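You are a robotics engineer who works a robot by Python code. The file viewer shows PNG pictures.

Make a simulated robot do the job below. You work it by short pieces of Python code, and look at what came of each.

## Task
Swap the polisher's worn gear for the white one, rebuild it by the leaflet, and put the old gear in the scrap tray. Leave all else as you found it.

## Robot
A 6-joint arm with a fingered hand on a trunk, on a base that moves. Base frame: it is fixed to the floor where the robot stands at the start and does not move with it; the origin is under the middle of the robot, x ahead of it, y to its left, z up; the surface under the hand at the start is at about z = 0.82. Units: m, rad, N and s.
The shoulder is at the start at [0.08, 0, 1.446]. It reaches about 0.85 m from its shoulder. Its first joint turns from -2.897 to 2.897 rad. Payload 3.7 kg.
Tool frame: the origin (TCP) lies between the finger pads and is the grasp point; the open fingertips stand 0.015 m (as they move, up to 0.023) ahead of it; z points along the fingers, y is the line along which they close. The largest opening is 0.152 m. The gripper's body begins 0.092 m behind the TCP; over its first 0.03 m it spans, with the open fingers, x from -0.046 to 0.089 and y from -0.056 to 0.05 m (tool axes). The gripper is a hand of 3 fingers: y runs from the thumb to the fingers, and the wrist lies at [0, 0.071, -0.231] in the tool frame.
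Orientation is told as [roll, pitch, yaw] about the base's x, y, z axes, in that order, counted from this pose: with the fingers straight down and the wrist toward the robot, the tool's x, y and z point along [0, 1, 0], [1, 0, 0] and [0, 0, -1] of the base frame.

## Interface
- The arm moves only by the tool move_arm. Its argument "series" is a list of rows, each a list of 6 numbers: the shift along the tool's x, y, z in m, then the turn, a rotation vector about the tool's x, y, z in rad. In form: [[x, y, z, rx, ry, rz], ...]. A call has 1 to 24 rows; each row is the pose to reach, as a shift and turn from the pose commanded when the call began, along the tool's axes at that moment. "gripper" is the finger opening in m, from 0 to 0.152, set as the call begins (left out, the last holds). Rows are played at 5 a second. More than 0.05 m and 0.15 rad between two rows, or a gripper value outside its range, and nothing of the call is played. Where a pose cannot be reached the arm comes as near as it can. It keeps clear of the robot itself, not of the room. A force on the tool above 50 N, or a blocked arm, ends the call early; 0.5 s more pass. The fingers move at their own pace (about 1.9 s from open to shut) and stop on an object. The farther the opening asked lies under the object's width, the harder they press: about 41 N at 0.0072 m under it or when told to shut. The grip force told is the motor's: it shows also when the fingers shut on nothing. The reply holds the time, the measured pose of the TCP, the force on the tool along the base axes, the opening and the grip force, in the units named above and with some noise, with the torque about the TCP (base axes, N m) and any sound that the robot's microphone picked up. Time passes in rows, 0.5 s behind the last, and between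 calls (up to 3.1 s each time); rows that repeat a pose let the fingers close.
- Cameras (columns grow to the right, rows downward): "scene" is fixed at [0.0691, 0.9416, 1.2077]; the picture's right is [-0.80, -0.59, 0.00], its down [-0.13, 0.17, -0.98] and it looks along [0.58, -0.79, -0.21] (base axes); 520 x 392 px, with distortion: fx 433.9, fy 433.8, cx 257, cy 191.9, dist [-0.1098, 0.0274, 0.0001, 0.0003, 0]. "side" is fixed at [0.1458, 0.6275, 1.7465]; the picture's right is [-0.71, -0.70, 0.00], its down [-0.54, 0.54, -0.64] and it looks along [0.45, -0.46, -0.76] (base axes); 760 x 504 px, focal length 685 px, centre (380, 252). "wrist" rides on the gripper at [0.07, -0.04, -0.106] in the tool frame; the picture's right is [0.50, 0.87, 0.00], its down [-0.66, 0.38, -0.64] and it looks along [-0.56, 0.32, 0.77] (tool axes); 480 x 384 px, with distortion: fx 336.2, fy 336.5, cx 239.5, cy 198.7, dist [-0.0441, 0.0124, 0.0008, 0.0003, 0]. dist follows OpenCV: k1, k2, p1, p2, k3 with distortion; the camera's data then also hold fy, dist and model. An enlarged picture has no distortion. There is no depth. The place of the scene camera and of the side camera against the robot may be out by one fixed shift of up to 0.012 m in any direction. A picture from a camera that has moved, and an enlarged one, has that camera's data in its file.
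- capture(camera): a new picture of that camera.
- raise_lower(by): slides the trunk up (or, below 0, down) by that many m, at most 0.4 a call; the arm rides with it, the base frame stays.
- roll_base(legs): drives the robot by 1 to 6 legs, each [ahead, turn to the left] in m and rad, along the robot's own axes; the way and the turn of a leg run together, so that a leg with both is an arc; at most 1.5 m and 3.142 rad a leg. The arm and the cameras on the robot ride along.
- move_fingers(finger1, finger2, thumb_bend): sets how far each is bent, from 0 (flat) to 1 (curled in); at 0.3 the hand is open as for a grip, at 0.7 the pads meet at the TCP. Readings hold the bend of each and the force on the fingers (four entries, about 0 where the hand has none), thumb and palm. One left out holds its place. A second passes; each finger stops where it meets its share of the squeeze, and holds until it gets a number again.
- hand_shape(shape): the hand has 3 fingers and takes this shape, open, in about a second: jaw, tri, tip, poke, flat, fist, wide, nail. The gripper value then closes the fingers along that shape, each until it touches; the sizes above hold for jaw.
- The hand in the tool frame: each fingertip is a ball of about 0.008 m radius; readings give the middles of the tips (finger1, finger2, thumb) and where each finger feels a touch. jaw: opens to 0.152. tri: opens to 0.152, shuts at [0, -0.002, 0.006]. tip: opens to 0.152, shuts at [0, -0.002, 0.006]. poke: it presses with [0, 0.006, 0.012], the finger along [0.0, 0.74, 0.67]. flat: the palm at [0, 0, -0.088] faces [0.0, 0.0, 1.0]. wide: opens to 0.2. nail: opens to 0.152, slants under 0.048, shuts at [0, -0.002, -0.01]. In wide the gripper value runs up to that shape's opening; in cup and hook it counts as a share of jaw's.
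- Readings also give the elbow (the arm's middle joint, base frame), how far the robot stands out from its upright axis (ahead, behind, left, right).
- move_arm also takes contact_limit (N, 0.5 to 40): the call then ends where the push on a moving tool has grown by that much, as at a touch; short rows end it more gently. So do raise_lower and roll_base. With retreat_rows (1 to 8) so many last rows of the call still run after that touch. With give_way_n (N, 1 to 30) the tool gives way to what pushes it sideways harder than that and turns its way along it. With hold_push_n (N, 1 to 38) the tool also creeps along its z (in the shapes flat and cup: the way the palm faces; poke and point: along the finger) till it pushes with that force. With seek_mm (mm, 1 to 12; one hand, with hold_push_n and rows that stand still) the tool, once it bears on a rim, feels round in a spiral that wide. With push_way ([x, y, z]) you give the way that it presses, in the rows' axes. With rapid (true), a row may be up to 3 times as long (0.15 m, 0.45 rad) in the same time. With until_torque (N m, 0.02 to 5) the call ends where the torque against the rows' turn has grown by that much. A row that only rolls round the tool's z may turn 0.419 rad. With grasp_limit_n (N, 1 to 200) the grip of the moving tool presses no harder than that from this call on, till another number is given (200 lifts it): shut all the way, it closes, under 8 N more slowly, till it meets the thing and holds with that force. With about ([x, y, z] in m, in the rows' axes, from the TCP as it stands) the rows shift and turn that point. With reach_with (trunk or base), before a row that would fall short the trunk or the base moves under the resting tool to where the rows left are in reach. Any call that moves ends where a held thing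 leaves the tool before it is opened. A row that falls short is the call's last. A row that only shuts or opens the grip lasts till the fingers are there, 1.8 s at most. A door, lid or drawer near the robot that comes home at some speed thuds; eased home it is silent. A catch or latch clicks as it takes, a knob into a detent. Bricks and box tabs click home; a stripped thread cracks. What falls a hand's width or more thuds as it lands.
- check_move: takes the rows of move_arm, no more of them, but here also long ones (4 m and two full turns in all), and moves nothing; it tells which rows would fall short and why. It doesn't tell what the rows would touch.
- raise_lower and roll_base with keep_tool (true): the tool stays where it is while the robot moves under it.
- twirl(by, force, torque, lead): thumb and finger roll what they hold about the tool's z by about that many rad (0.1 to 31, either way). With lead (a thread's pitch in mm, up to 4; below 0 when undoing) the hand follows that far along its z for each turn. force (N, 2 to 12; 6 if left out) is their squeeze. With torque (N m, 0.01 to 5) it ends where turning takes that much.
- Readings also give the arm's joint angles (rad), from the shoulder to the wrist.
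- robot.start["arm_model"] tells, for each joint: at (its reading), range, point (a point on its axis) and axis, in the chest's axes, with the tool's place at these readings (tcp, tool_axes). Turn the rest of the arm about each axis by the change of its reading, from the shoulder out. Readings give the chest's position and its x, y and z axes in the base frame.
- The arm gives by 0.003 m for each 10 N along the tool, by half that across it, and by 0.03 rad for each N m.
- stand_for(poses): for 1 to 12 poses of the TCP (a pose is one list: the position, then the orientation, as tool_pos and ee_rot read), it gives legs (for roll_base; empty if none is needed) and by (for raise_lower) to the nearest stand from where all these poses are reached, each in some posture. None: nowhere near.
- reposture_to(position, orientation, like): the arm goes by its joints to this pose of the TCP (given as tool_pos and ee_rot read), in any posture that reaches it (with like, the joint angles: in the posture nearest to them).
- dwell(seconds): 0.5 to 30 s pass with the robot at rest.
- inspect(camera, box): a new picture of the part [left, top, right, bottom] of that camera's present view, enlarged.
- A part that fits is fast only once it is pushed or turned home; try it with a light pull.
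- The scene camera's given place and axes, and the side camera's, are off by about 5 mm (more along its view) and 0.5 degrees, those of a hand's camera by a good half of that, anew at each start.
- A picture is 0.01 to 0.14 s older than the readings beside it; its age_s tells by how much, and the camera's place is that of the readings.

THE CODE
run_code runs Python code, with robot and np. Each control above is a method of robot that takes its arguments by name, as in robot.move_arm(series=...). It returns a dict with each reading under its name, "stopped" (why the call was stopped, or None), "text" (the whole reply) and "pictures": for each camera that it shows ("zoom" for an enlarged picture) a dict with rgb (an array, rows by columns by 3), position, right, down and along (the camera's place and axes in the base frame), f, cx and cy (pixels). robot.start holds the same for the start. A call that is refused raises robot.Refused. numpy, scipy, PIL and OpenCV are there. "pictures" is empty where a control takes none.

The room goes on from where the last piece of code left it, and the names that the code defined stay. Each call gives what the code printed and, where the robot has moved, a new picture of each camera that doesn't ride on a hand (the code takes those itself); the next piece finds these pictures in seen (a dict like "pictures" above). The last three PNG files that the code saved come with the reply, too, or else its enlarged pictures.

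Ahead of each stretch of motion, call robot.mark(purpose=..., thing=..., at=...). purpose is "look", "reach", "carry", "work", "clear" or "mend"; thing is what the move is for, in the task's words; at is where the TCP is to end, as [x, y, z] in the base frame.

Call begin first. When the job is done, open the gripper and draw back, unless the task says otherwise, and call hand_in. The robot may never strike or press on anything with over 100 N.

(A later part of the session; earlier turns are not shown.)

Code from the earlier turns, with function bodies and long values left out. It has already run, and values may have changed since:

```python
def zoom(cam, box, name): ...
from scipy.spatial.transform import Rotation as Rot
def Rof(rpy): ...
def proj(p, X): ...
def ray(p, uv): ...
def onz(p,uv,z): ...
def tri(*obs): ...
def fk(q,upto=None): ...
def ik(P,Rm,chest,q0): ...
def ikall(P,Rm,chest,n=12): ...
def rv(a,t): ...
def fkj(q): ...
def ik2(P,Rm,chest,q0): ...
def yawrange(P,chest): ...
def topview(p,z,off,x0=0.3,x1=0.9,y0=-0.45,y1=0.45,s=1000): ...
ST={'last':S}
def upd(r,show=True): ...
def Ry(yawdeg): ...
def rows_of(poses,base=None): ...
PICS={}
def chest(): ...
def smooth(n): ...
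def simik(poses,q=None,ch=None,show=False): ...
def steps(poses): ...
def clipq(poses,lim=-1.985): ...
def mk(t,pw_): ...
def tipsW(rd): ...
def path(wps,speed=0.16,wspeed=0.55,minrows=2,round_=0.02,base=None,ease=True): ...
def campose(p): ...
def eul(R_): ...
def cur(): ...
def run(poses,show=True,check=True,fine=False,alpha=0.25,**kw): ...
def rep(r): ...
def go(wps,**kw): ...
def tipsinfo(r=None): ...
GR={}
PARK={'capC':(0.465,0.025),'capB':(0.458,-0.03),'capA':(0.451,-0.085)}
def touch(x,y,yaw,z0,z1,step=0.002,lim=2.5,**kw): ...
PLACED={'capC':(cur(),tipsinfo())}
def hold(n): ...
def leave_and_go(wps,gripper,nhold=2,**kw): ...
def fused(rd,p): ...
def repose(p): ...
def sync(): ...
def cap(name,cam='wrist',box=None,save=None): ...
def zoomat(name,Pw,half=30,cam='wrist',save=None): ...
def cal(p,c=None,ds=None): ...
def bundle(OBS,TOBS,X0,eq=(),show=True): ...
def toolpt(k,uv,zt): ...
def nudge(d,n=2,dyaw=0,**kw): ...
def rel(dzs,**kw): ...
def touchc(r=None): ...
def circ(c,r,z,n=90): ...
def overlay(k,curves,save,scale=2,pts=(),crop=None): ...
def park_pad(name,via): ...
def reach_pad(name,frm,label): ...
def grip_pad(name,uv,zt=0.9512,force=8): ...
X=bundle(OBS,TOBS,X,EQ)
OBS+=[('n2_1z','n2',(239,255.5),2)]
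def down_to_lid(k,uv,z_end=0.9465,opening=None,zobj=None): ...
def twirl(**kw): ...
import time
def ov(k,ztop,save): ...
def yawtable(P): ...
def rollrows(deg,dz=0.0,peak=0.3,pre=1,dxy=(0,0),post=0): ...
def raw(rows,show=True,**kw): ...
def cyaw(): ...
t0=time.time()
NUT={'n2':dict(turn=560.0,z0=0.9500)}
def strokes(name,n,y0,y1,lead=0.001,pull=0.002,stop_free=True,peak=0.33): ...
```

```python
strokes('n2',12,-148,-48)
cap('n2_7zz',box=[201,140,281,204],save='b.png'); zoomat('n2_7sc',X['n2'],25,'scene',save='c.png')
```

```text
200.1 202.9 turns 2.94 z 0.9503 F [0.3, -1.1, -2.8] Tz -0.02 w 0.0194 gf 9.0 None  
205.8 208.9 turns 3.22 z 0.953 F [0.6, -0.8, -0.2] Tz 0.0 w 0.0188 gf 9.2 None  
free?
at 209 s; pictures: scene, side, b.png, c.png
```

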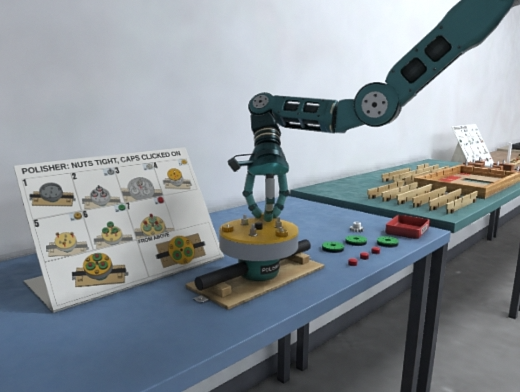

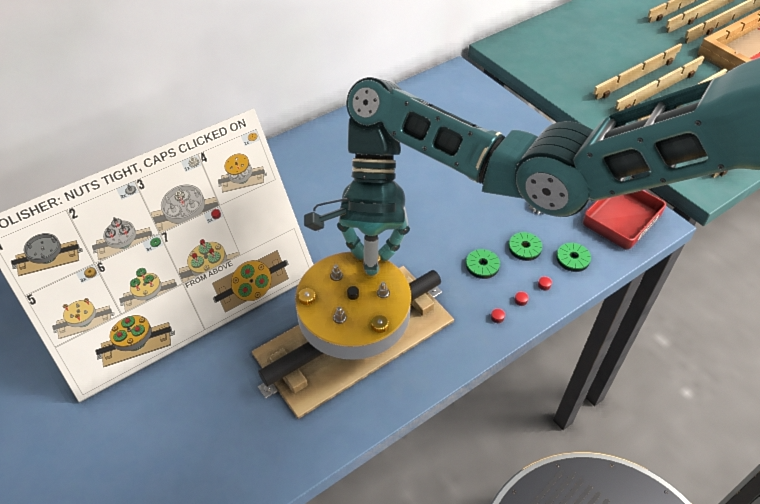

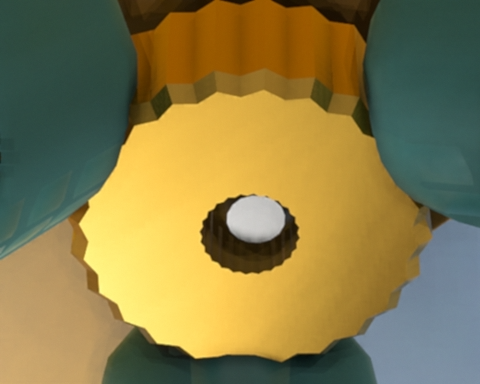

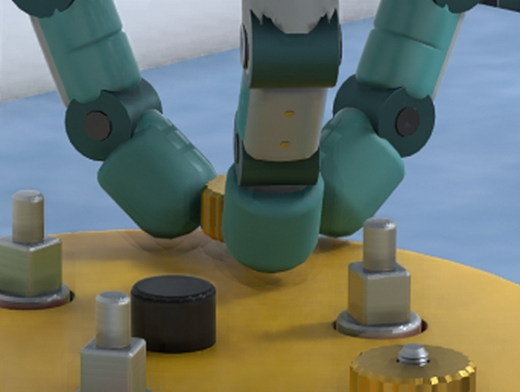

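```python
PARK.update(n2=(0.612,-0.008),n1=(0.665,-0.003),n3=(0.472,0.085))
x,y=PARK['n2']
robot.mark(purpose='carry',thing='first nut',at=[x,y,0.835])
r=rel((0.002,0.005,0.009,0.014,0.02),contact_limit=5)
print(touchc()); cap('n2_8z',box=[160,110,320,238],save='a.png'); zoomat('n2_8sc',X['n2'],25,'scene',save='b.png')
if not r['stopped']:
    Pc=ST['cmd'][0]
    r=go([(Pc+[0,-0.03,0.012],-60),((x+0.005,y+0.02,0.97),-105),((x,y,0.89),-129),((x,y,0.841),-129)],round_=[0.01,0.04,0.03],speed=0.15,wspeed=0.55)
    print(touchc()); cap('n2_9z',box=[160,110,320,238],save='c.png')
```

```text
t 210.3 pos [0.6261 0.1556 0.9719] rot [  0.5   0.1 -48. ] F [-0.7, 0.5, -0.1] T [0.01, -0.02, 0.0] w 0.0187 gf 9.1 ff [8.7, 8.8, 0.0] h 1.4464
    ['touch: [[0.0103, 0.0067, 0.0058], [-0.0108, 0.0044, 0.0064], [0.0007, -0.0121, 0.0058]]']
(array([ 0.0004, -0.0001]), np.float64(0.012), array([0.0058, 0.0064, 0.0058]))
t 214.3 pos [ 0.611  -0.0069  0.8407] rot [   0.2    0.1 -129.1] F [0.3, -0.7, -1.3] T [0.02, 0.0, 0.01] w 0.0188 gf 9.4 ff [8.1, 8.5, 0.0] h 1.4464
    ['touch: [[0.011, 0.0068, 0.0058], [-0.0095, 0.0056, 0.006], [0.0008, -0.0123, 0.0062]]']
(array([ 0.0011, -0.0002]), np.float64(0.0121), array([0.0058, 0.006 , 0.0062]))
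at 214 s; pictures: scene, side, a.png, b.png, c.png
```

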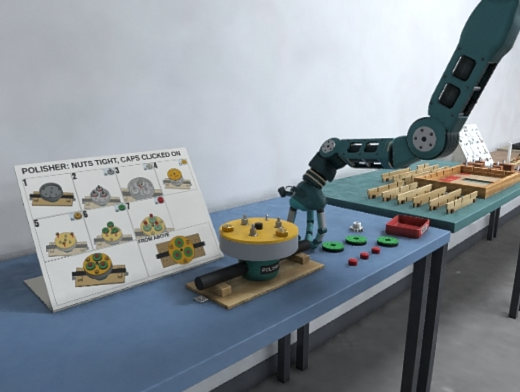

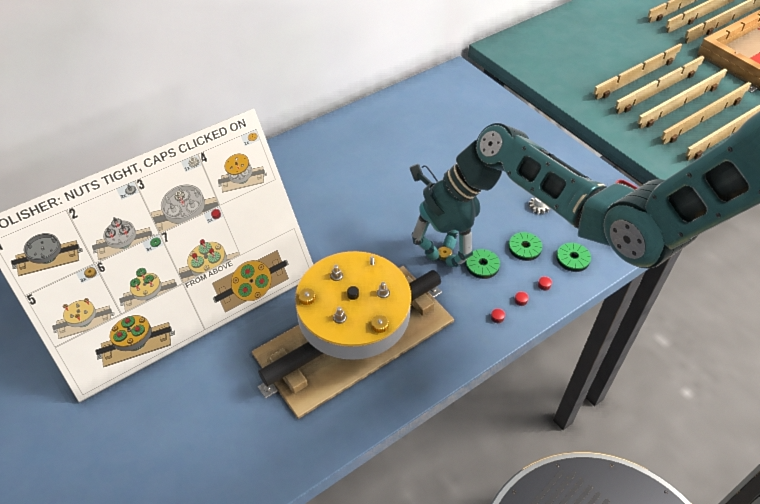

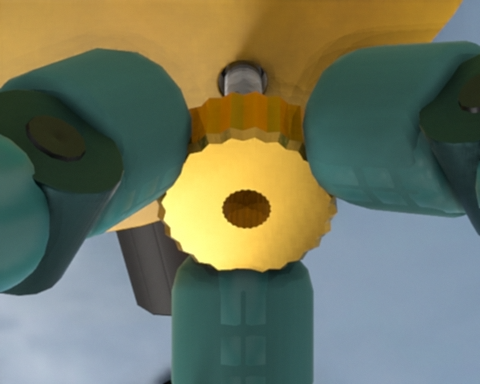

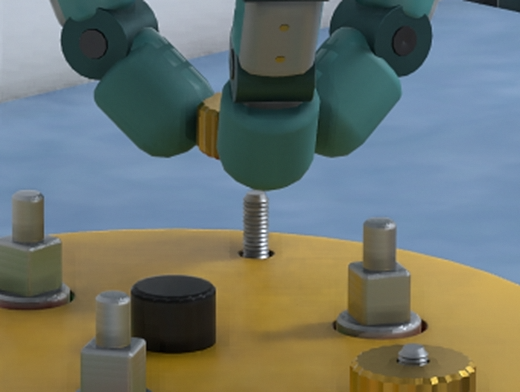

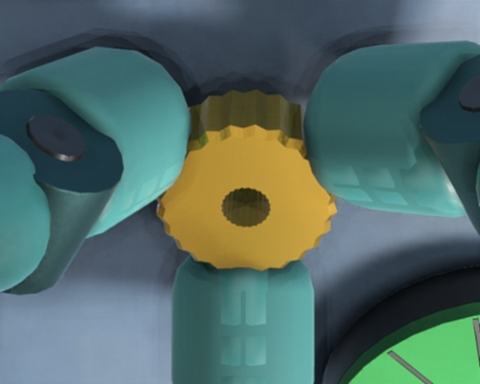

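```python
r=touch(x,y,-129,0.839,0.829,step=0.0015)
PLACED['n2']=(cur(),tipsinfo())
GC=np.zeros(3)
n=X['n1']
robot.mark(purpose='reach',thing='second nut',at=[n[0],n[1],0.951])
r=leave_and_go([((x,y,0.90),-129),((0.63,0.07,0.995),-132),((n[0],n[1],0.995),-139),((n[0],n[1],0.964),-139)],0.032,round_=[0.03,0.05,0.02],speed=0.18)
cap('n1_1'); p=cap('n1_1z',box=[180,100,300,196],save='b.png'); print(proj(cal(p),X['n1']))
for a_ in (78,85,90,95): print(a_,robot.check_move(series=[[0,0,0.013,0,0,-np.radians(a_)]])['text'].split('\n')[0])
```

```text
t 216.0 pos [ 0.6117 -0.0083  0.836 ] rot [   0.2    0.1 -129.1] F [0.2, 0.3, 0.9] T [0.04, -0.05, -0.02] w 0.0186 gf 8.9 ff [7.9, 8.8, 0.0] h 1.4463
    ['touch: [[0.0117, 0.0069, 0.006], [-0.0101, 0.0045, 0.0059], [0.0013, -0.0146, 0.0067]]', "stopped in row 6: the force on the tool changed by as much as was asked; the commanded pose now lies on the row's line, as far along as the tool got"]
t 220.7 pos [0.6451 0.2713 0.9635] rot [  -0.2   -0.1 -139. ] F [0.4, -0.3, 1.0] T [0.01, -0.01, 0.01] w 0.0322 gf 0.0 ff [0.0, 0.0, 0.0] h 1.4464
[243.8273 246.8642]
78 every row is in reach
85 every row is in reach
90 would fall short: row 1 (row 1: the arm is stretched; short by 0.002 m and 0.14 rad; the last pose is in reach with the trunk moved by -0.05 m; with reach_with the robot looks for a place from which the rows are in reach)
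95 would fall short: row 1 (row 1: the arm is stretched; short by 0.002 m and 0.209 rad; the last pose is in reach with the trunk moved by -0.05 m; with reach_with the robot looks for a place from which the rows are in reach)
at 221 s; pictures: scene, side, b.png
```

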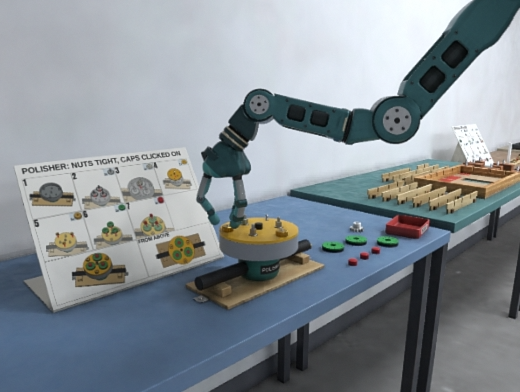

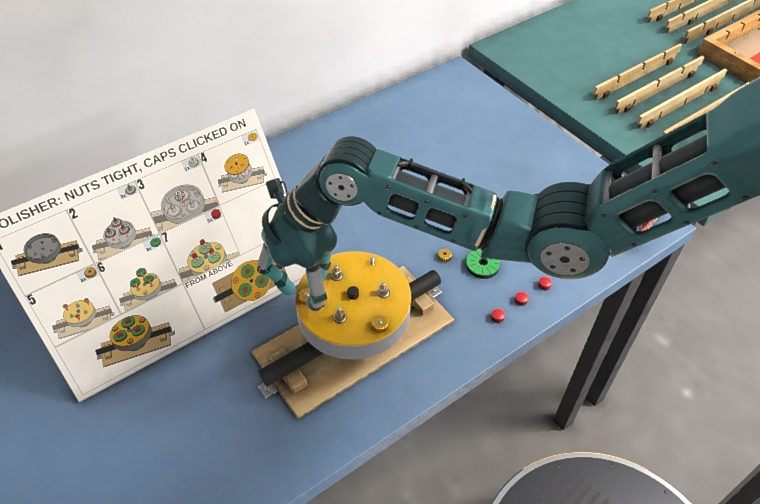

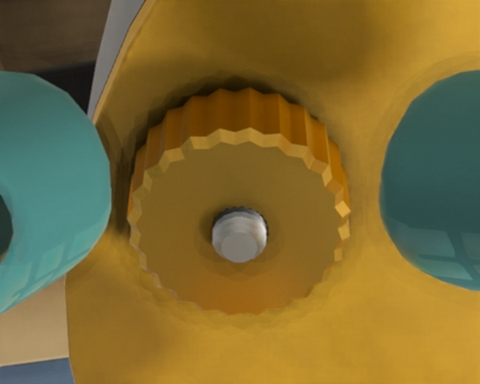

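```python
OBS+=[('n1_1z','n1',(239,246),2)]
def down_to(k,uv,zobj,zt,lim=3,n=4,**kw):
    d=onz(cal(PICS[k]),uv,zobj)-cur()[0]-cur()[1]@GC; d[2]=zt-cur()[0][2]; print(d)
    Pa,Ra=cur()
    poses=[(Pa+np.r_[d[:2]*min(1,2*s),d[2]*s],Ra) for s in np.sin(np.pi/2*np.linspace(0,1,n+1)[1:])]
    return run(poses,fine=True,contact_limit=lim,**kw)
r=down_to('n1_1z',(239,246),X['n1'][2],0.9503)
cap('n1_2zz',box=[201,140,281,204],save='a.png')
robot.mark(purpose='work',thing='second nut',at=[n[0],n[1],0.953])
NUT['n1']=dict(turn=0.0,z0=ST['cmd'][0][2])
def strokes(name,n,y0,y1,lead=0.001,pull=0.002,peak=0.33,force=9,pull_from=2.85):
    N=NUT[name]
    for i in range(n):
        rise=N['turn']/360*lead
        zg=N['z0']+max(0,rise-0.0025)
        r1=dict(clock=0,stopped=None)
        if abs(y0-cyaw())>5:
            r1=raw(rollrows(y0-cyaw(),dz=zg-ST['cmd'][0][2],peak=0.41,pre=1),False,gripper=0.030)
        pl=pull if (N['turn']+y1-y0)/360>pull_from else 0.0002
        r=raw(rollrows(y1-cyaw(),dz=pl,peak=peak,pre=1,post=1 if pl>0.001 else 0),False,gripper=0.0,grasp_limit_n=force)
        N['turn']+=y1-y0
        mf=r.get('mean force',r['contact_force'])
        print(r1['clock'],r['clock'],'turns %.2f'%(N['turn']/360),'z',r['tool_pos'][2],'F',mf,'Tz',r['wrist_torque'][2],'w',r['grip_width'],'gf',r['gripper_force'],r.get('heard'),r['stopped'] or '',r1['stopped'] or '')
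        if r['stopped'] or r1['stopped'] or '-' in r.get('touch',['-']): print(r['text']); return 'trouble'
        if pl>0.001 and mf[2]>-0.7: return 'free'
print(strokes('n1',2,-139,-61,force=11))
cap('n1_3zz',box=[201,140,281,204],save='b.png')
```

```text
[-0.0004  0.0007 -0.0132]
t 221.8 pos [0.6439 0.2731 0.9505] rot [  -0.2   -0.  -138.9] F [-0.2, 0.6, 0.1] T [-0.02, -0.01, 0.0] w 0.0322 gf 0.1 ff [0.1, 0.1, 0.0] h 1.4464
0 224.1 turns 0.22 z 0.9494 F [-0.3, -0.7, 0.2] Tz -0.01 w 0.0176 gf 7.3 None  
226.8 229.3 turns 0.43 z 0.9496 F [0.2, -2.7, -1.2] Tz -0.05 w 0.02 gf 11.2 None  
None
at 229 s; pictures: scene, side, a.png, b.png
```

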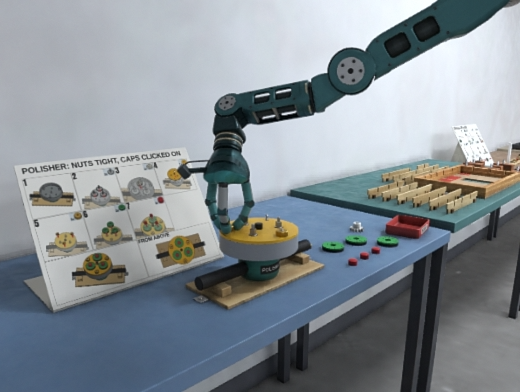

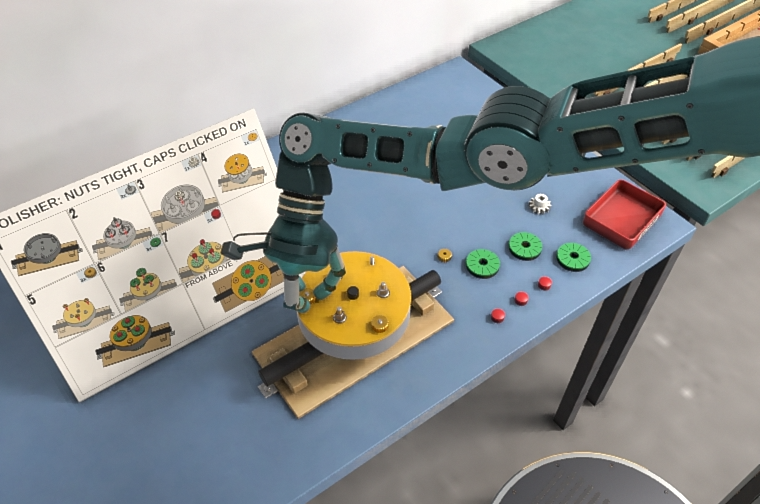

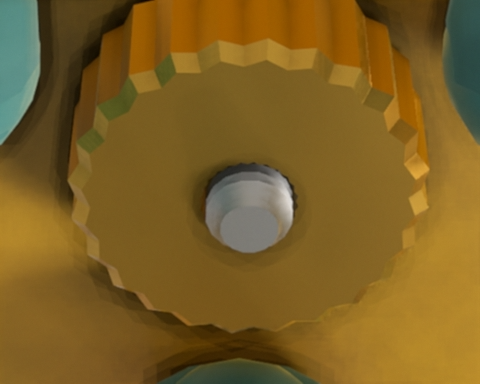

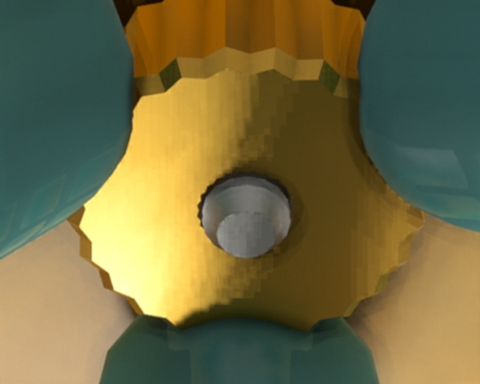

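```python
res=strokes('n1',16,-139,-61,pull_from=2.95); print(res)
cap('n1_4zz',box=[201,140,281,204],save='b.png')
```

```text
232.0 234.4 turns 0.65 z 0.9507 F [0.9, -0.9, -0.2] Tz -0.03 w 0.022 gf 8.9 None  
236.9 238.9 turns 0.87 z 0.95 F [-0.4, -0.8, 1.6] Tz 0.01 w 0.0192 gf 9.2 None  
241.5 243.8 turns 1.08 z 0.9502 F [-0.3, -1.2, 1.2] Tz -0.01 w 0.0188 gf 6.4 None  
246.4 248.5 turns 1.30 z 0.9509 F [-1.5, -1.5, -0.6] Tz -0.01 w 0.0181 gf 8.7 None  
251.1 253.7 turns 1.52 z 0.9508 F [0.9, -1.5, -0.4] Tz -0.05 w 0.0195 gf 9.1 None  
256.4 258.8 turns 1.73 z 0.9508 F [-0.4, -1.7, -0.4] Tz -0.02 w 0.0201 gf 7.4 None  
261.5 264.4 turns 1.95 z 0.9513 F [-1.3, -2.0, -0.8] Tz -0.04 w 0.0205 gf 8.7 None  
267.2 269.8 turns 2.17 z 0.9516 F [-0.9, -1.2, 0.2] Tz 0.0 w 0.0201 gf 6.5 None  
273.0 275.7 turns 2.38 z 0.9502 F [2.5, -2.3, 0.1] Tz -0.05 w 0.0195 gf 9.1 None  
278.4 280.6 turns 2.60 z 0.9501 F [-1.2, -2.9, 0.0] Tz -0.04 w 0.0213 gf 9.1 None  
283.1 285.6 turns 2.82 z 0.9496 F [0.8, -1.1, 0.5] Tz -0.04 w 0.0198 gf 8.8 None  
288.3 290.9 turns 3.03 z 0.9507 F [1.1, -2.9, -3.0] Tz -0.02 w 0.0216 gf 9.5 None  
293.9 296.6 turns 3.25 z 0.953 F [0.1, -0.8, -0.1] Tz 0.02 w 0.0182 gf 6.1 None  
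free
at 297 s; pictures: scene, side, b.png
```

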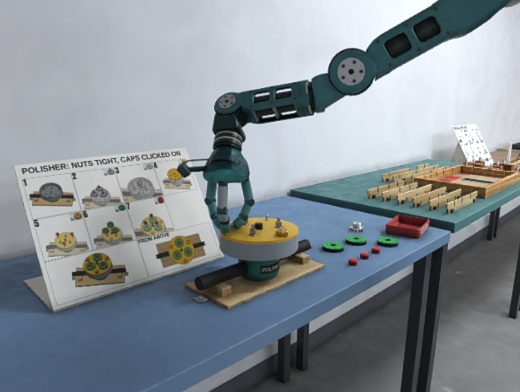

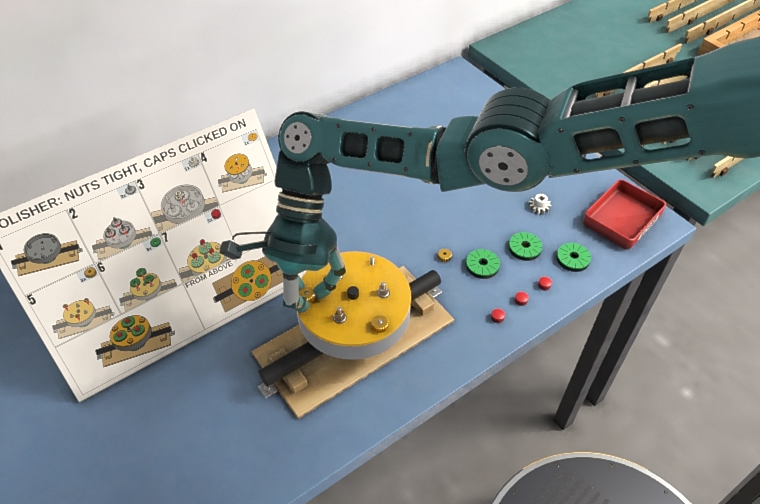

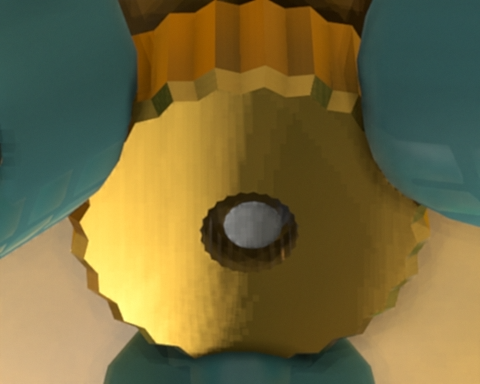

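```python
x,y=PARK['n1']
robot.mark(purpose='carry',thing='second nut',at=[x,y,0.835])
r=rel((0.002,0.005,0.009,0.014,0.02),contact_limit=5)
assert not r['stopped'] and '-' not in r['touch']
Pc=ST['cmd'][0]
r=go([(Pc+[0,-0.01,0.02],-68),((x,y+0.04,0.99),-125),((x,y,0.89),-155),((x,y,0.841),-155)],round_=[0.015,0.05,0.03],speed=0.17,wspeed=0.55)
assert '-' not in r['touch']
r=touch(x,y,-155,0.839,0.829,step=0.0015)
PLACED['n1']=(cur(),tipsinfo())
n=X['n3']
robot.mark(purpose='reach',thing='third nut',at=[n[0],n[1],0.951])
r=leave_and_go([((x,y,0.90),-155),((0.62,0.06,0.995),-145),((n[0],n[1],0.995),-136),((n[0],n[1],0.964),-136)],0.032,round_=[0.03,0.05,0.02],speed=0.18)
cap('n3_1',save='a.png'); p=cap('n3_1z',box=[180,100,300,196],save='b.png'); print(proj(cal(p),X['n3']))
for a_ in (85,90,95): print(a_,robot.check_move(series=[[0,0,0.011,0,0,-np.radians(a_)]])['text'].split('\n')[0])
```

```text
t 298.1 pos [0.6437 0.2731 0.9732] rot [ -0.1  -0.1 -61. ] F [0.5, -0.9, -0.5] T [0.0, 0.02, 0.0] w 0.0182 gf 6.5 ff [6.7, 5.3, 0.0] h 1.4471
    ['touch: [[0.011, 0.0062, 0.0062], [-0.0099, 0.0058, 0.0062], [0.0006, -0.0107, 0.0062]]']
t 302.8 pos [ 0.6659 -0.0032  0.8413] rot [  -0.1   -0.1 -154.6] F [0.3, -0.2, -0.8] T [0.0, 0.0, -0.03] w 0.0186 gf 6.3 ff [6.5, 5.4, 0.0] h 1.4471
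    ['touch: [[0.011, 0.0053, 0.0056], [-0.0098, 0.0057, 0.0063], [0.0001, -0.0116, 0.0053]]']
t 304.4 pos [ 0.6653 -0.0025  0.8354] rot [   0.    -0.  -155.1] F [-0.1, -0.1, -0.1] T [0.0, 0.02, 0.0] w 0.0194 gf 7.4 ff [8.5, 6.9, 0.0] h 1.447
    ['touch: [[0.0106, 0.0059, 0.0073], [-0.0103, 0.0055, 0.0066], [0.0005, -0.0119, 0.0057]]', "stopped in row 5: the force on the tool changed by as much as was asked; the commanded pose now lies on the row's line, as far along as the tool got"]
t 308.9 pos [0.5348 0.2282 0.9643] rot [  -0.2   -0.4 -136.1] F [-0.6, 0.1, 0.5] T [0.0, 0.0, -0.04] w 0.031 gf 0.1 ff [0.0, 0.0, 0.0] h 1.4471
[226.3977 239.3111]
85 every row is in reach
90 every row is in reach
95 every row is in reach
at 309 s; pictures: scene, side, a.png, b.png
```

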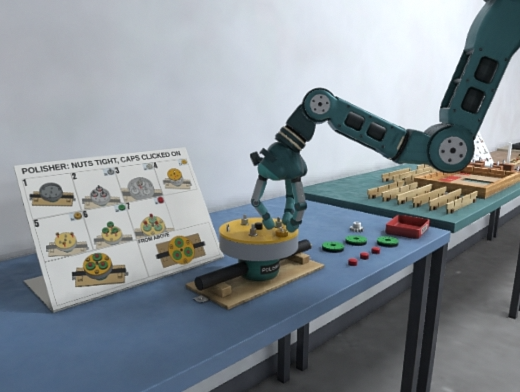

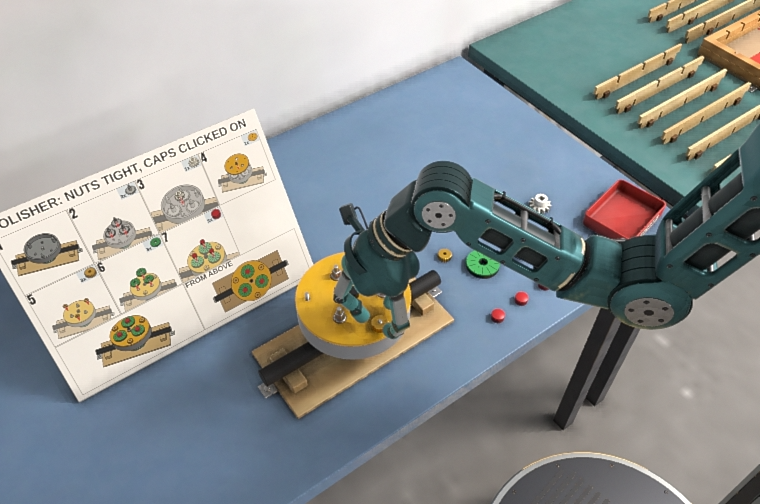

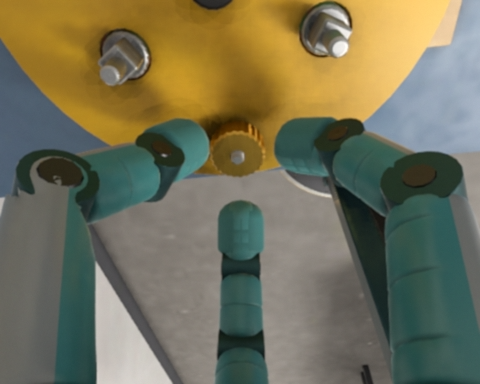

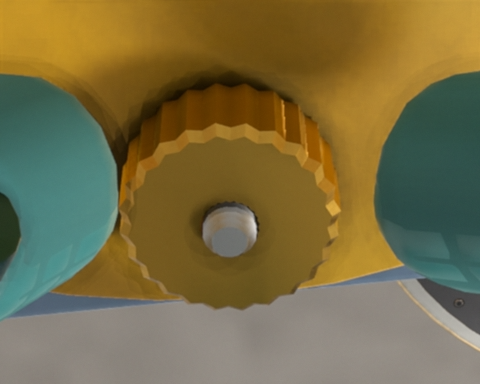

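```python
OBS+=[('n3_1z','n3',(229.5,241),2),('n3_1','pinB',(109.5,75),0.7),('n3_1','pinC',(339.5,48.5),0.7)]
r=down_to('n3_1z',(229.5,241),X['n3'][2],0.9503)
robot.mark(purpose='work',thing='third nut',at=[n[0],n[1],0.953])
NUT['n3']=dict(turn=0.0,z0=ST['cmd'][0][2])
res=strokes('n3',2,-136,-45,force=11)
if res is None: res=strokes('n3',14,-136,-45,pull_from=3.0)
print(res)
cap('n3_4zz',box=[201,140,281,204],save='b.png')
```

```text
[ 0.      0.0016 -0.014 ]
t 310.0 pos [0.5349 0.2308 0.9503] rot [  -0.2   -0.3 -136. ] F [-0.9, 0.4, 0.2] T [0.04, -0.03, 0.01] w 0.031 gf 0.0 ff [0.0, 0.0, 0.0] h 1.4471
0 312.9 turns 0.25 z 0.9514 F [0.6, -0.7, 1.0] Tz 0.0 w 0.0182 gf 8.6 None  
315.5 318.1 turns 0.51 z 0.9505 F [-0.4, -0.4, 0.8] Tz -0.04 w 0.0188 gf 8.2 None  
320.9 323.6 turns 0.76 z 0.9519 F [-1.5, -1.9, 0.1] Tz 0.01 w 0.018 gf 6.9 None  
326.2 328.9 turns 1.01 z 0.9516 F [-0.5, -0.5, -0.7] Tz -0.01 w 0.0176 gf 6.2 None  
331.6 334.1 turns 1.26 z 0.9503 F [-0.8, -2.4, -0.2] Tz -0.03 w 0.0192 gf 8.9 None  
336.9 339.8 turns 1.52 z 0.9504 F [0.6, -0.5, 0.8] Tz -0.01 w 0.0198 gf 6.2 None  
342.4 345.1 turns 1.77 z 0.9504 F [-1.3, -2.5, 0.2] Tz -0.01 w 0.0196 gf 6.2 None  
347.8 350.4 turns 2.02 z 0.9513 F [0.7, -3.7, -0.3] Tz -0.04 w 0.0207 gf 9.2 None  
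352.8 355.2 turns 2.27 z 0.9515 F [-0.3, -0.8, -0.8] Tz -0.03 w 0.0197 gf 6.5 None  
357.7 360.4 turns 2.53 z 0.9506 F [-2.0, -1.9, 1.2] Tz 0.0 w 0.0215 gf 9.4 None  
362.8 365.7 turns 2.78 z 0.951 F [-1.5, -1.3, 0.4] Tz -0.01 w 0.0198 gf 8.5 None  
368.4 371.2 turns 3.03 z 0.9527 F [0.2, -1.1, -0.3] Tz -0.01 w 0.0205 gf 8.9 None  
free
at 371 s; pictures: scene, side, b.png
```

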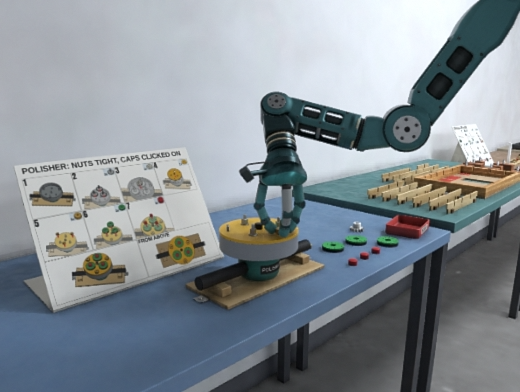

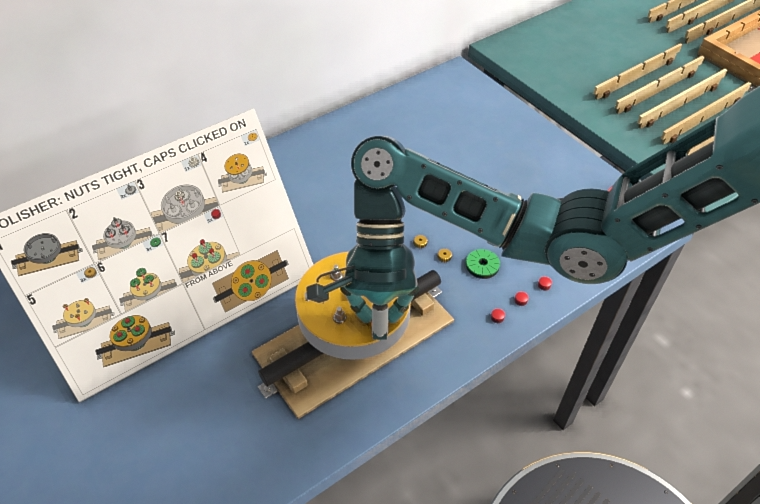

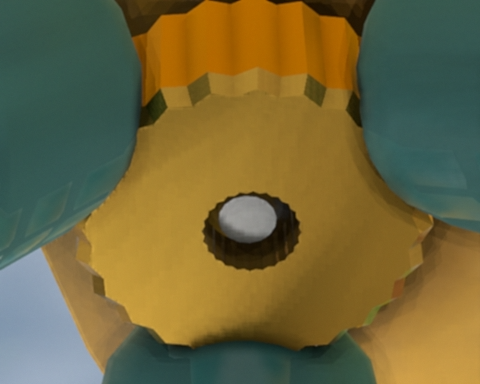

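```python
x,y=PARK['n3']
robot.mark(purpose='carry',thing='third nut',at=[x,y,0.835])
Pc,Rc=ST['cmd']
r=run([(Pc+[0,0,dz],Ry(-45-dz*800)) for dz in (0.002,0.005,0.009,0.014,0.02)],contact_limit=5)
assert not r['stopped'] and '-' not in r['touch']
Pc=ST['cmd'][0]
r=go([(Pc+[-0.02,-0.02,0.008],-75),((x,y+0.01,0.965),-120),((x,y,0.89),-129),((x,y,0.841),-129)],round_=[0.015,0.04,0.03],speed=0.16,wspeed=0.55)
assert '-' not in r['touch']
r=touch(x,y,-129,0.839,0.829,step=0.0015)
PLACED['n3']=(cur(),tipsinfo())
K=X['knob']
robot.mark(purpose='reach',thing="lid's knob",at=[K[0],K[1],0.951])
r=leave_and_go([((x,y,0.92),-129),((0.50,0.12,0.995),-129),((K[0],K[1],0.995),-129.5),((K[0],K[1],0.966),-129.5)],0.030,round_=[0.03,0.04,0.02],speed=0.18)
cap('k_1',save='a.png'); p=cap('k_1z',box=[180,100,300,196],save='b.png'); print(proj(cal(p),X['knob']))
```

```text
t 372.7 pos [0.5354 0.2311 0.9731] rot [ -0.1   0.2 -61. ] F [0.5, -0.8, -0.3] T [-0.01, -0.04, 0.01] w 0.0205 gf 9.2 ff [8.5, 8.4, 0.0] h 1.446
    ['touch: [[0.0109, 0.0063, 0.0057], [-0.0102, 0.0061, 0.0053], [0.0003, -0.0112, 0.005]]']
t 376.4 pos [0.4724 0.0856 0.8408] rot [   0.2    0.  -128.8] F [-0.1, 1.3, -0.8] T [-0.01, -0.01, -0.02] w 0.0205 gf 9.2 ff [8.4, 8.4, 0.0] h 1.446
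    ['touch: [[0.0109, 0.0064, 0.0054], [-0.0104, 0.0058, 0.0063], [-0.0004, -0.0116, 0.005]]']
t 378.1 pos [0.4721 0.0856 0.8351] rot [   0.2    0.  -128.7] F [0.1, 0.5, 0.2] T [-0.02, 0.01, 0.01] w 0.0208 gf 9.3 ff [8.7, 9.5, 0.0] h 1.4459
    ['touch: [[0.0119, 0.0055, 0.0056], [-0.0107, 0.0054, 0.0068], [0.0004, -0.0112, 0.0054]]', "stopped in row 6: the force on the tool changed by as much as was asked; the commanded pose now lies on the row's line, as far along as the tool got"]
t 382.2 pos [0.6028 0.2178 0.9661] rot [  -0.3   -0.2 -129.7] F [-0.7, -0.3, 0.6] T [0.03, 0.03, 0.0] w 0.0312 gf 0.0 ff [0.0, 0.0, 0.1] h 1.446
[233.9134 229.2527]
at 382 s; pictures: scene, side, a.png, b.png
```

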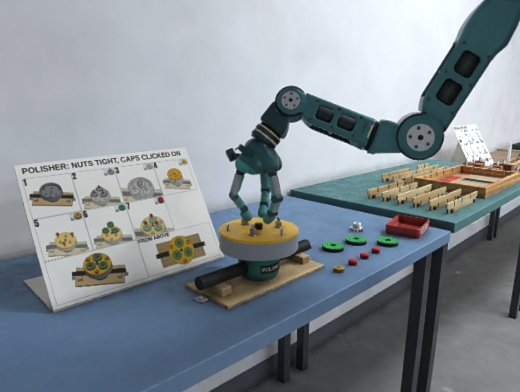

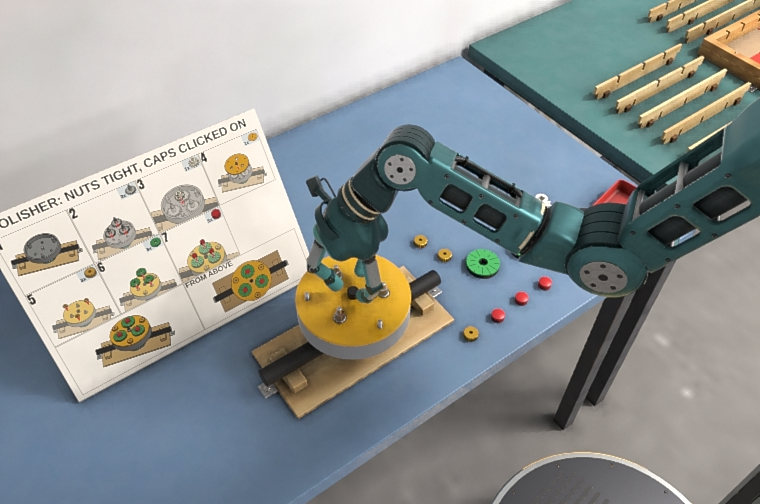

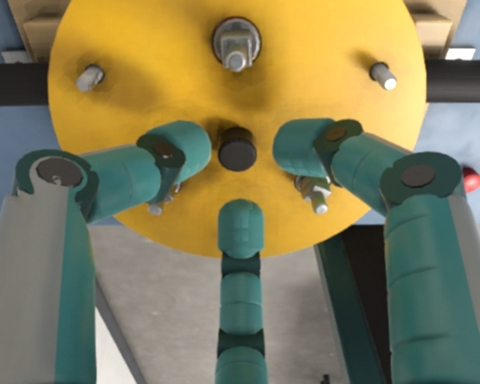

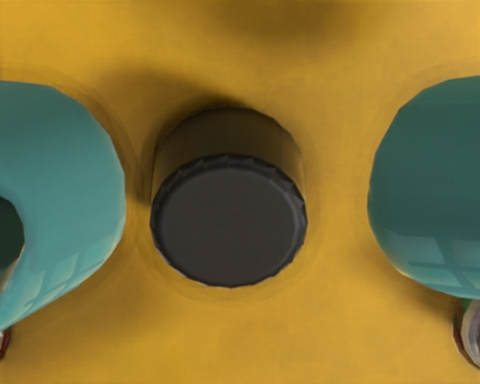

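```python
OBS+=[('k_1z','knob',(229.5,226),2),('k_1','pinA',(236,61.5),0.7),('k_1','n1',(83.5,85),0.7),('k_1','n2',(390,84),0.7),('k_1','pinC',(321,209.5),0.7)]
r=down_to('k_1z',(229.5,226),X['knob'][2],0.9503)
r=run(hold(3),gripper=0.0,grasp_limit_n=15)
print(tipsinfo(),touchc()); GR['lid']=dict(pose=cur(),cmd=ST['cmd'],tips=tipsinfo(),touch=ST['last'].get('touch'))
cap('k_2',save='a.png'); cap('k_2z',box=[160,110,320,238])
PARK['lid']=(0.652,-0.135)
robot.mark(purpose='carry',thing='lid',at=[0.652,-0.135,0.84])
r=rel((0.002,0.005,0.009,0.014,0.02,0.027,0.034,0.04,0.04),contact_limit=8)
print(tipsinfo(),touchc()); cap('k_3',save='b.png'); zoomat('k_3sc',X['knob']+[0,0,0.01],60,'scene',save='c.png')
```

```text
[-0.0005  0.0017 -0.0158]
t 383.4 pos [0.6014 0.2188 0.9502] rot [  -0.3   -0.1 -129.7] F [-0.6, 0.2, 0.6] T [-0.02, 0.01, -0.01] w 0.0312 gf 0.0 ff [0.0, 0.0, 0.1] h 1.446
t 385.3 pos [0.602  0.219  0.9501] rot [  -0.3   -0.1 -129.7] F [-0.9, -0.9, 0.8] T [0.01, -0.02, 0.01] w 0.0155 gf 10.6 ff [8.9, 9.8, 0.0] h 1.4459
    ['mean force: [-0.4, -0.17, 0.24]', 'touch: [[0.0079, 0.0043, 0.0058], [-0.0083, 0.0042, 0.0057], [-0.0005, -0.0097, 0.0043]]']
(array([-0.0002, -0.0008]), np.float64(0.0146), array([0.0061, 0.0061, 0.0051]), array([0.6023, 0.2197, 0.9443])) (array([-0.0002, -0.0004]), np.float64(0.0093), array([0.0058, 0.0057, 0.0043]))
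t 387.9 pos [0.6027 0.2196 0.991 ] rot [  -0.3   -0.1 -129.7] F [-0.1, 0.7, -2.7] T [0.05, 0.04, -0.02] w 0.015 gf 14.4 ff [11.6, 13.1, 0.0] h 1.446
    ['touch: [[0.0077, 0.0038, 0.0043], [-0.0082, 0.0033, 0.0061], [0.0, -0.0095, 0.0041]]']
(array([-0.0003, -0.0012]), np.float64(0.0142), array([0.0049, 0.0058, 0.0051]), array([0.6033, 0.2208, 0.9857])) (array([-0.0001, -0.0006]), np.float64(0.0089), array([0.0043, 0.0061, 0.0041]))
at 388 s; pictures: scene, side, a.png, b.png, c.png
```

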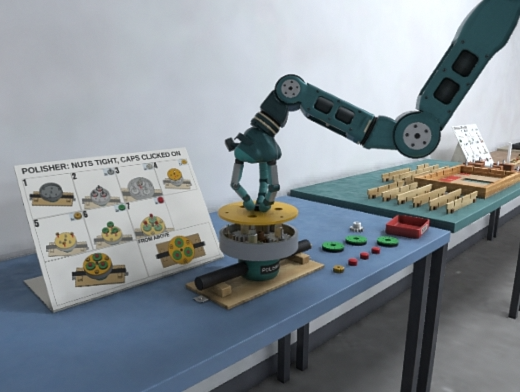

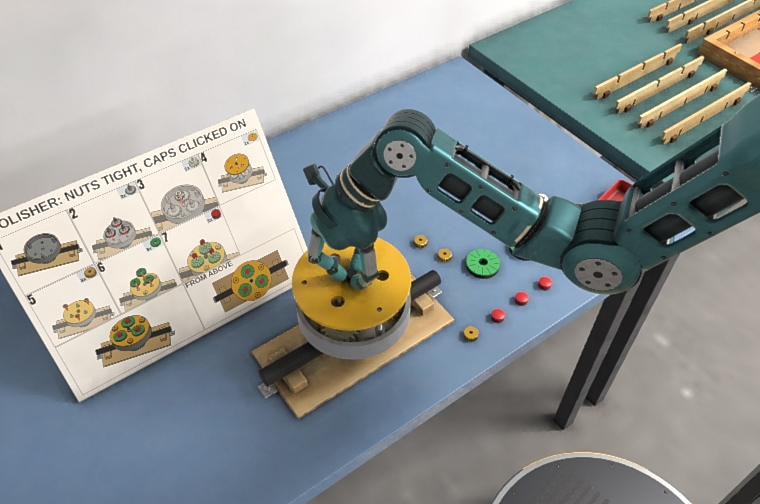

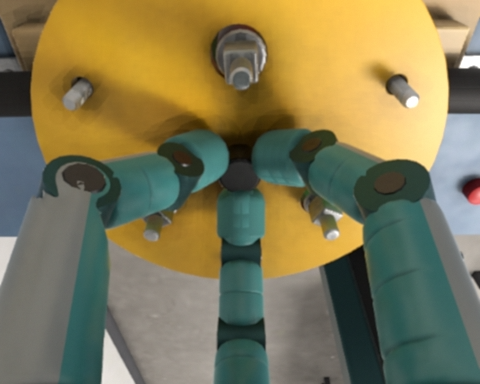

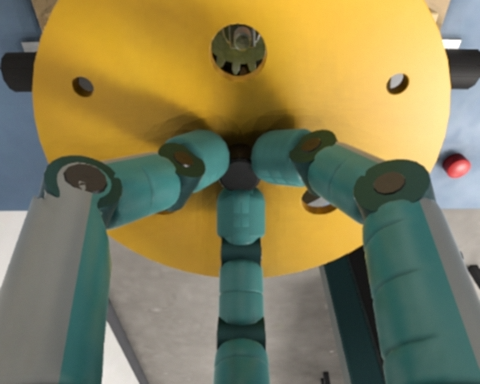

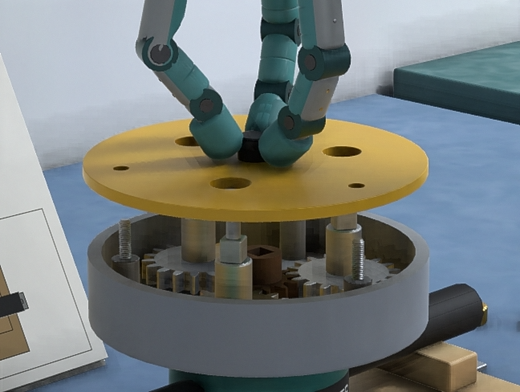

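```python
x,y=PARK['lid']
r=go([((0.645,-0.05,0.992),-140),((x,y,0.93),-145),((x,y,0.846),-145)],round_=[0.06,0.04],speed=0.13)
print(touchc()); cap('k_4',save='a.png')
assert '-' not in r['touch']
r=touch(x,y,-145,0.844,0.832,step=0.0015,lim=3.5)
PLACED['lid']=(cur(),tipsinfo(),ST['cmd']); cap('k_5',save='a.png')
zoomat('in_sd',X['knob']+[0,0,-0.03],60,'side',save='b.png'); zoomat('in_sc',X['knob']+[0,0,-0.02],45,'scene',save='c.png')
```

```text
t 392.8 pos [ 0.6521 -0.1359  0.8451] rot [   0.1   -0.2 -145. ] F [-0.8, 0.1, -3.0] T [0.01, -0.03, -0.01] w 0.015 gf 15.2 ff [11.7, 13.2, 0.0] h 1.4451
    ['touch: [[0.0082, 0.0026, 0.0045], [-0.0084, 0.0041, 0.0056], [0.0003, -0.01, 0.0044]]']
(array([-0.0005, -0.0007]), np.float64(0.0093), array([0.0045, 0.0056, 0.0044]))
t 394.3 pos [ 0.6531 -0.1356  0.8414] rot [   0.1   -0.2 -145.1] F [-0.1, -1.2, -1.6] T [0.03, -0.01, 0.02] w 0.0154 gf 15.6 ff [11.9, 13.5, 0.1] h 1.445
    ['touch: [[0.0084, 0.0026, 0.0053], [-0.0082, 0.0043, 0.006], [0.0008, -0.0092, 0.0046]]', "stopped in row 5: the force on the tool changed by as much as was asked; the commanded pose now lies on the row's line, as far along as the tool got"]
at 394 s; pictures: scene, side, a.png, b.png, c.png
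```

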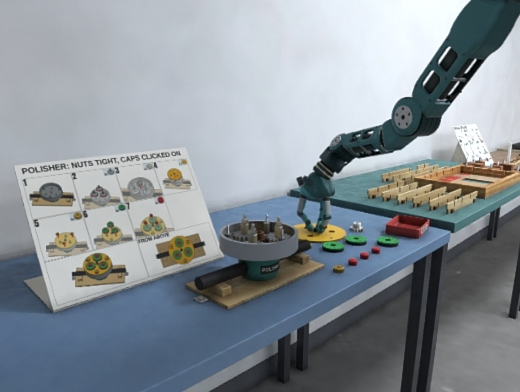

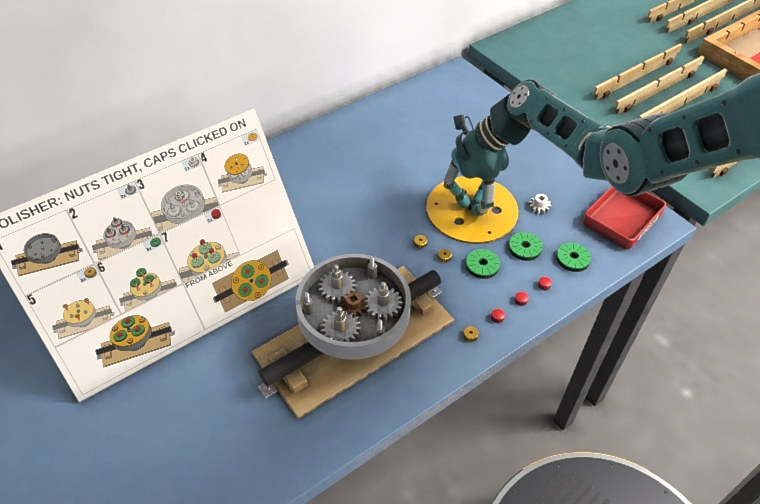

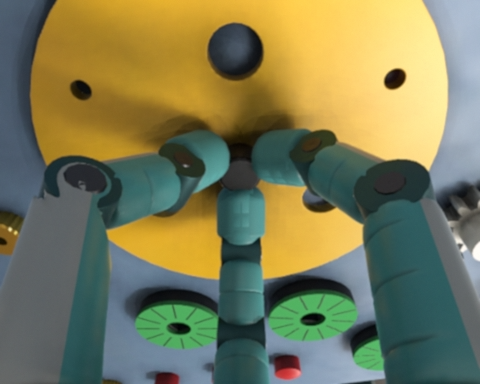

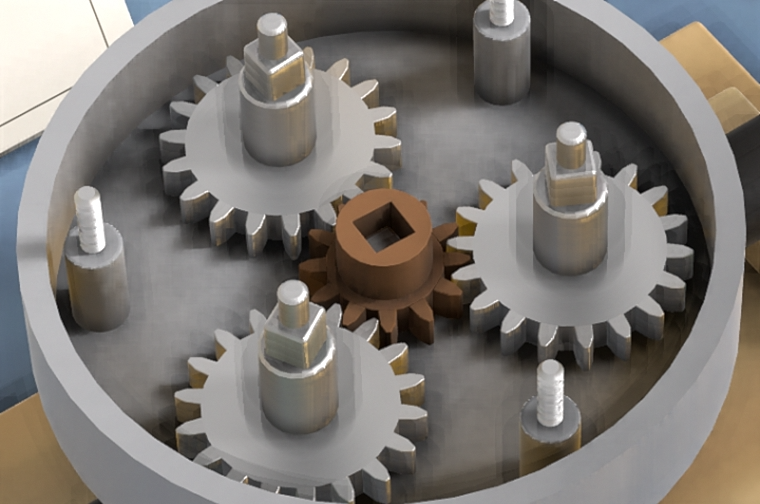

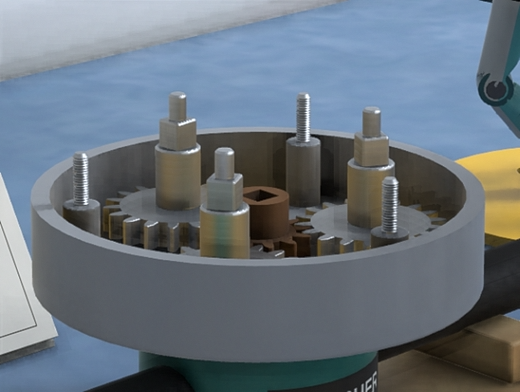

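```python
G,res=tri((cal(PICS['in_sd']),(384,226)),(cal(PICS['in_sc']),(263,195))); print(G,res)
K=X['knob']
print(onz(cal(PICS['in_sd']),(384,226),G[2]))
cs=[circ(K,0.0105,G[2]),circ(K,0.0105,G[2]-0.013),circ(X['pinC'],0.0275,0.914),circ(X['pinC'],0.008,0.914),circ(X['pinB'],0.0275,0.914),circ(K,0.019,G[2]-0.013)]
overlay('in_sd',cs,'a.png',pts=[X['pinA'],X['pinB'],X['pinC'],X['n1'],X['n3']]); overlay('in_sc',cs,'b.png',pts=[X['pinA'],X['pinB'],X['pinC'],X['n1'],X['n3']])
```

```text
[0.6008 0.2183 0.9278] [0.0007 0.0007]
[0.6014 0.2186 0.9278]
at 394 s; pictures: a.png, b.png
```

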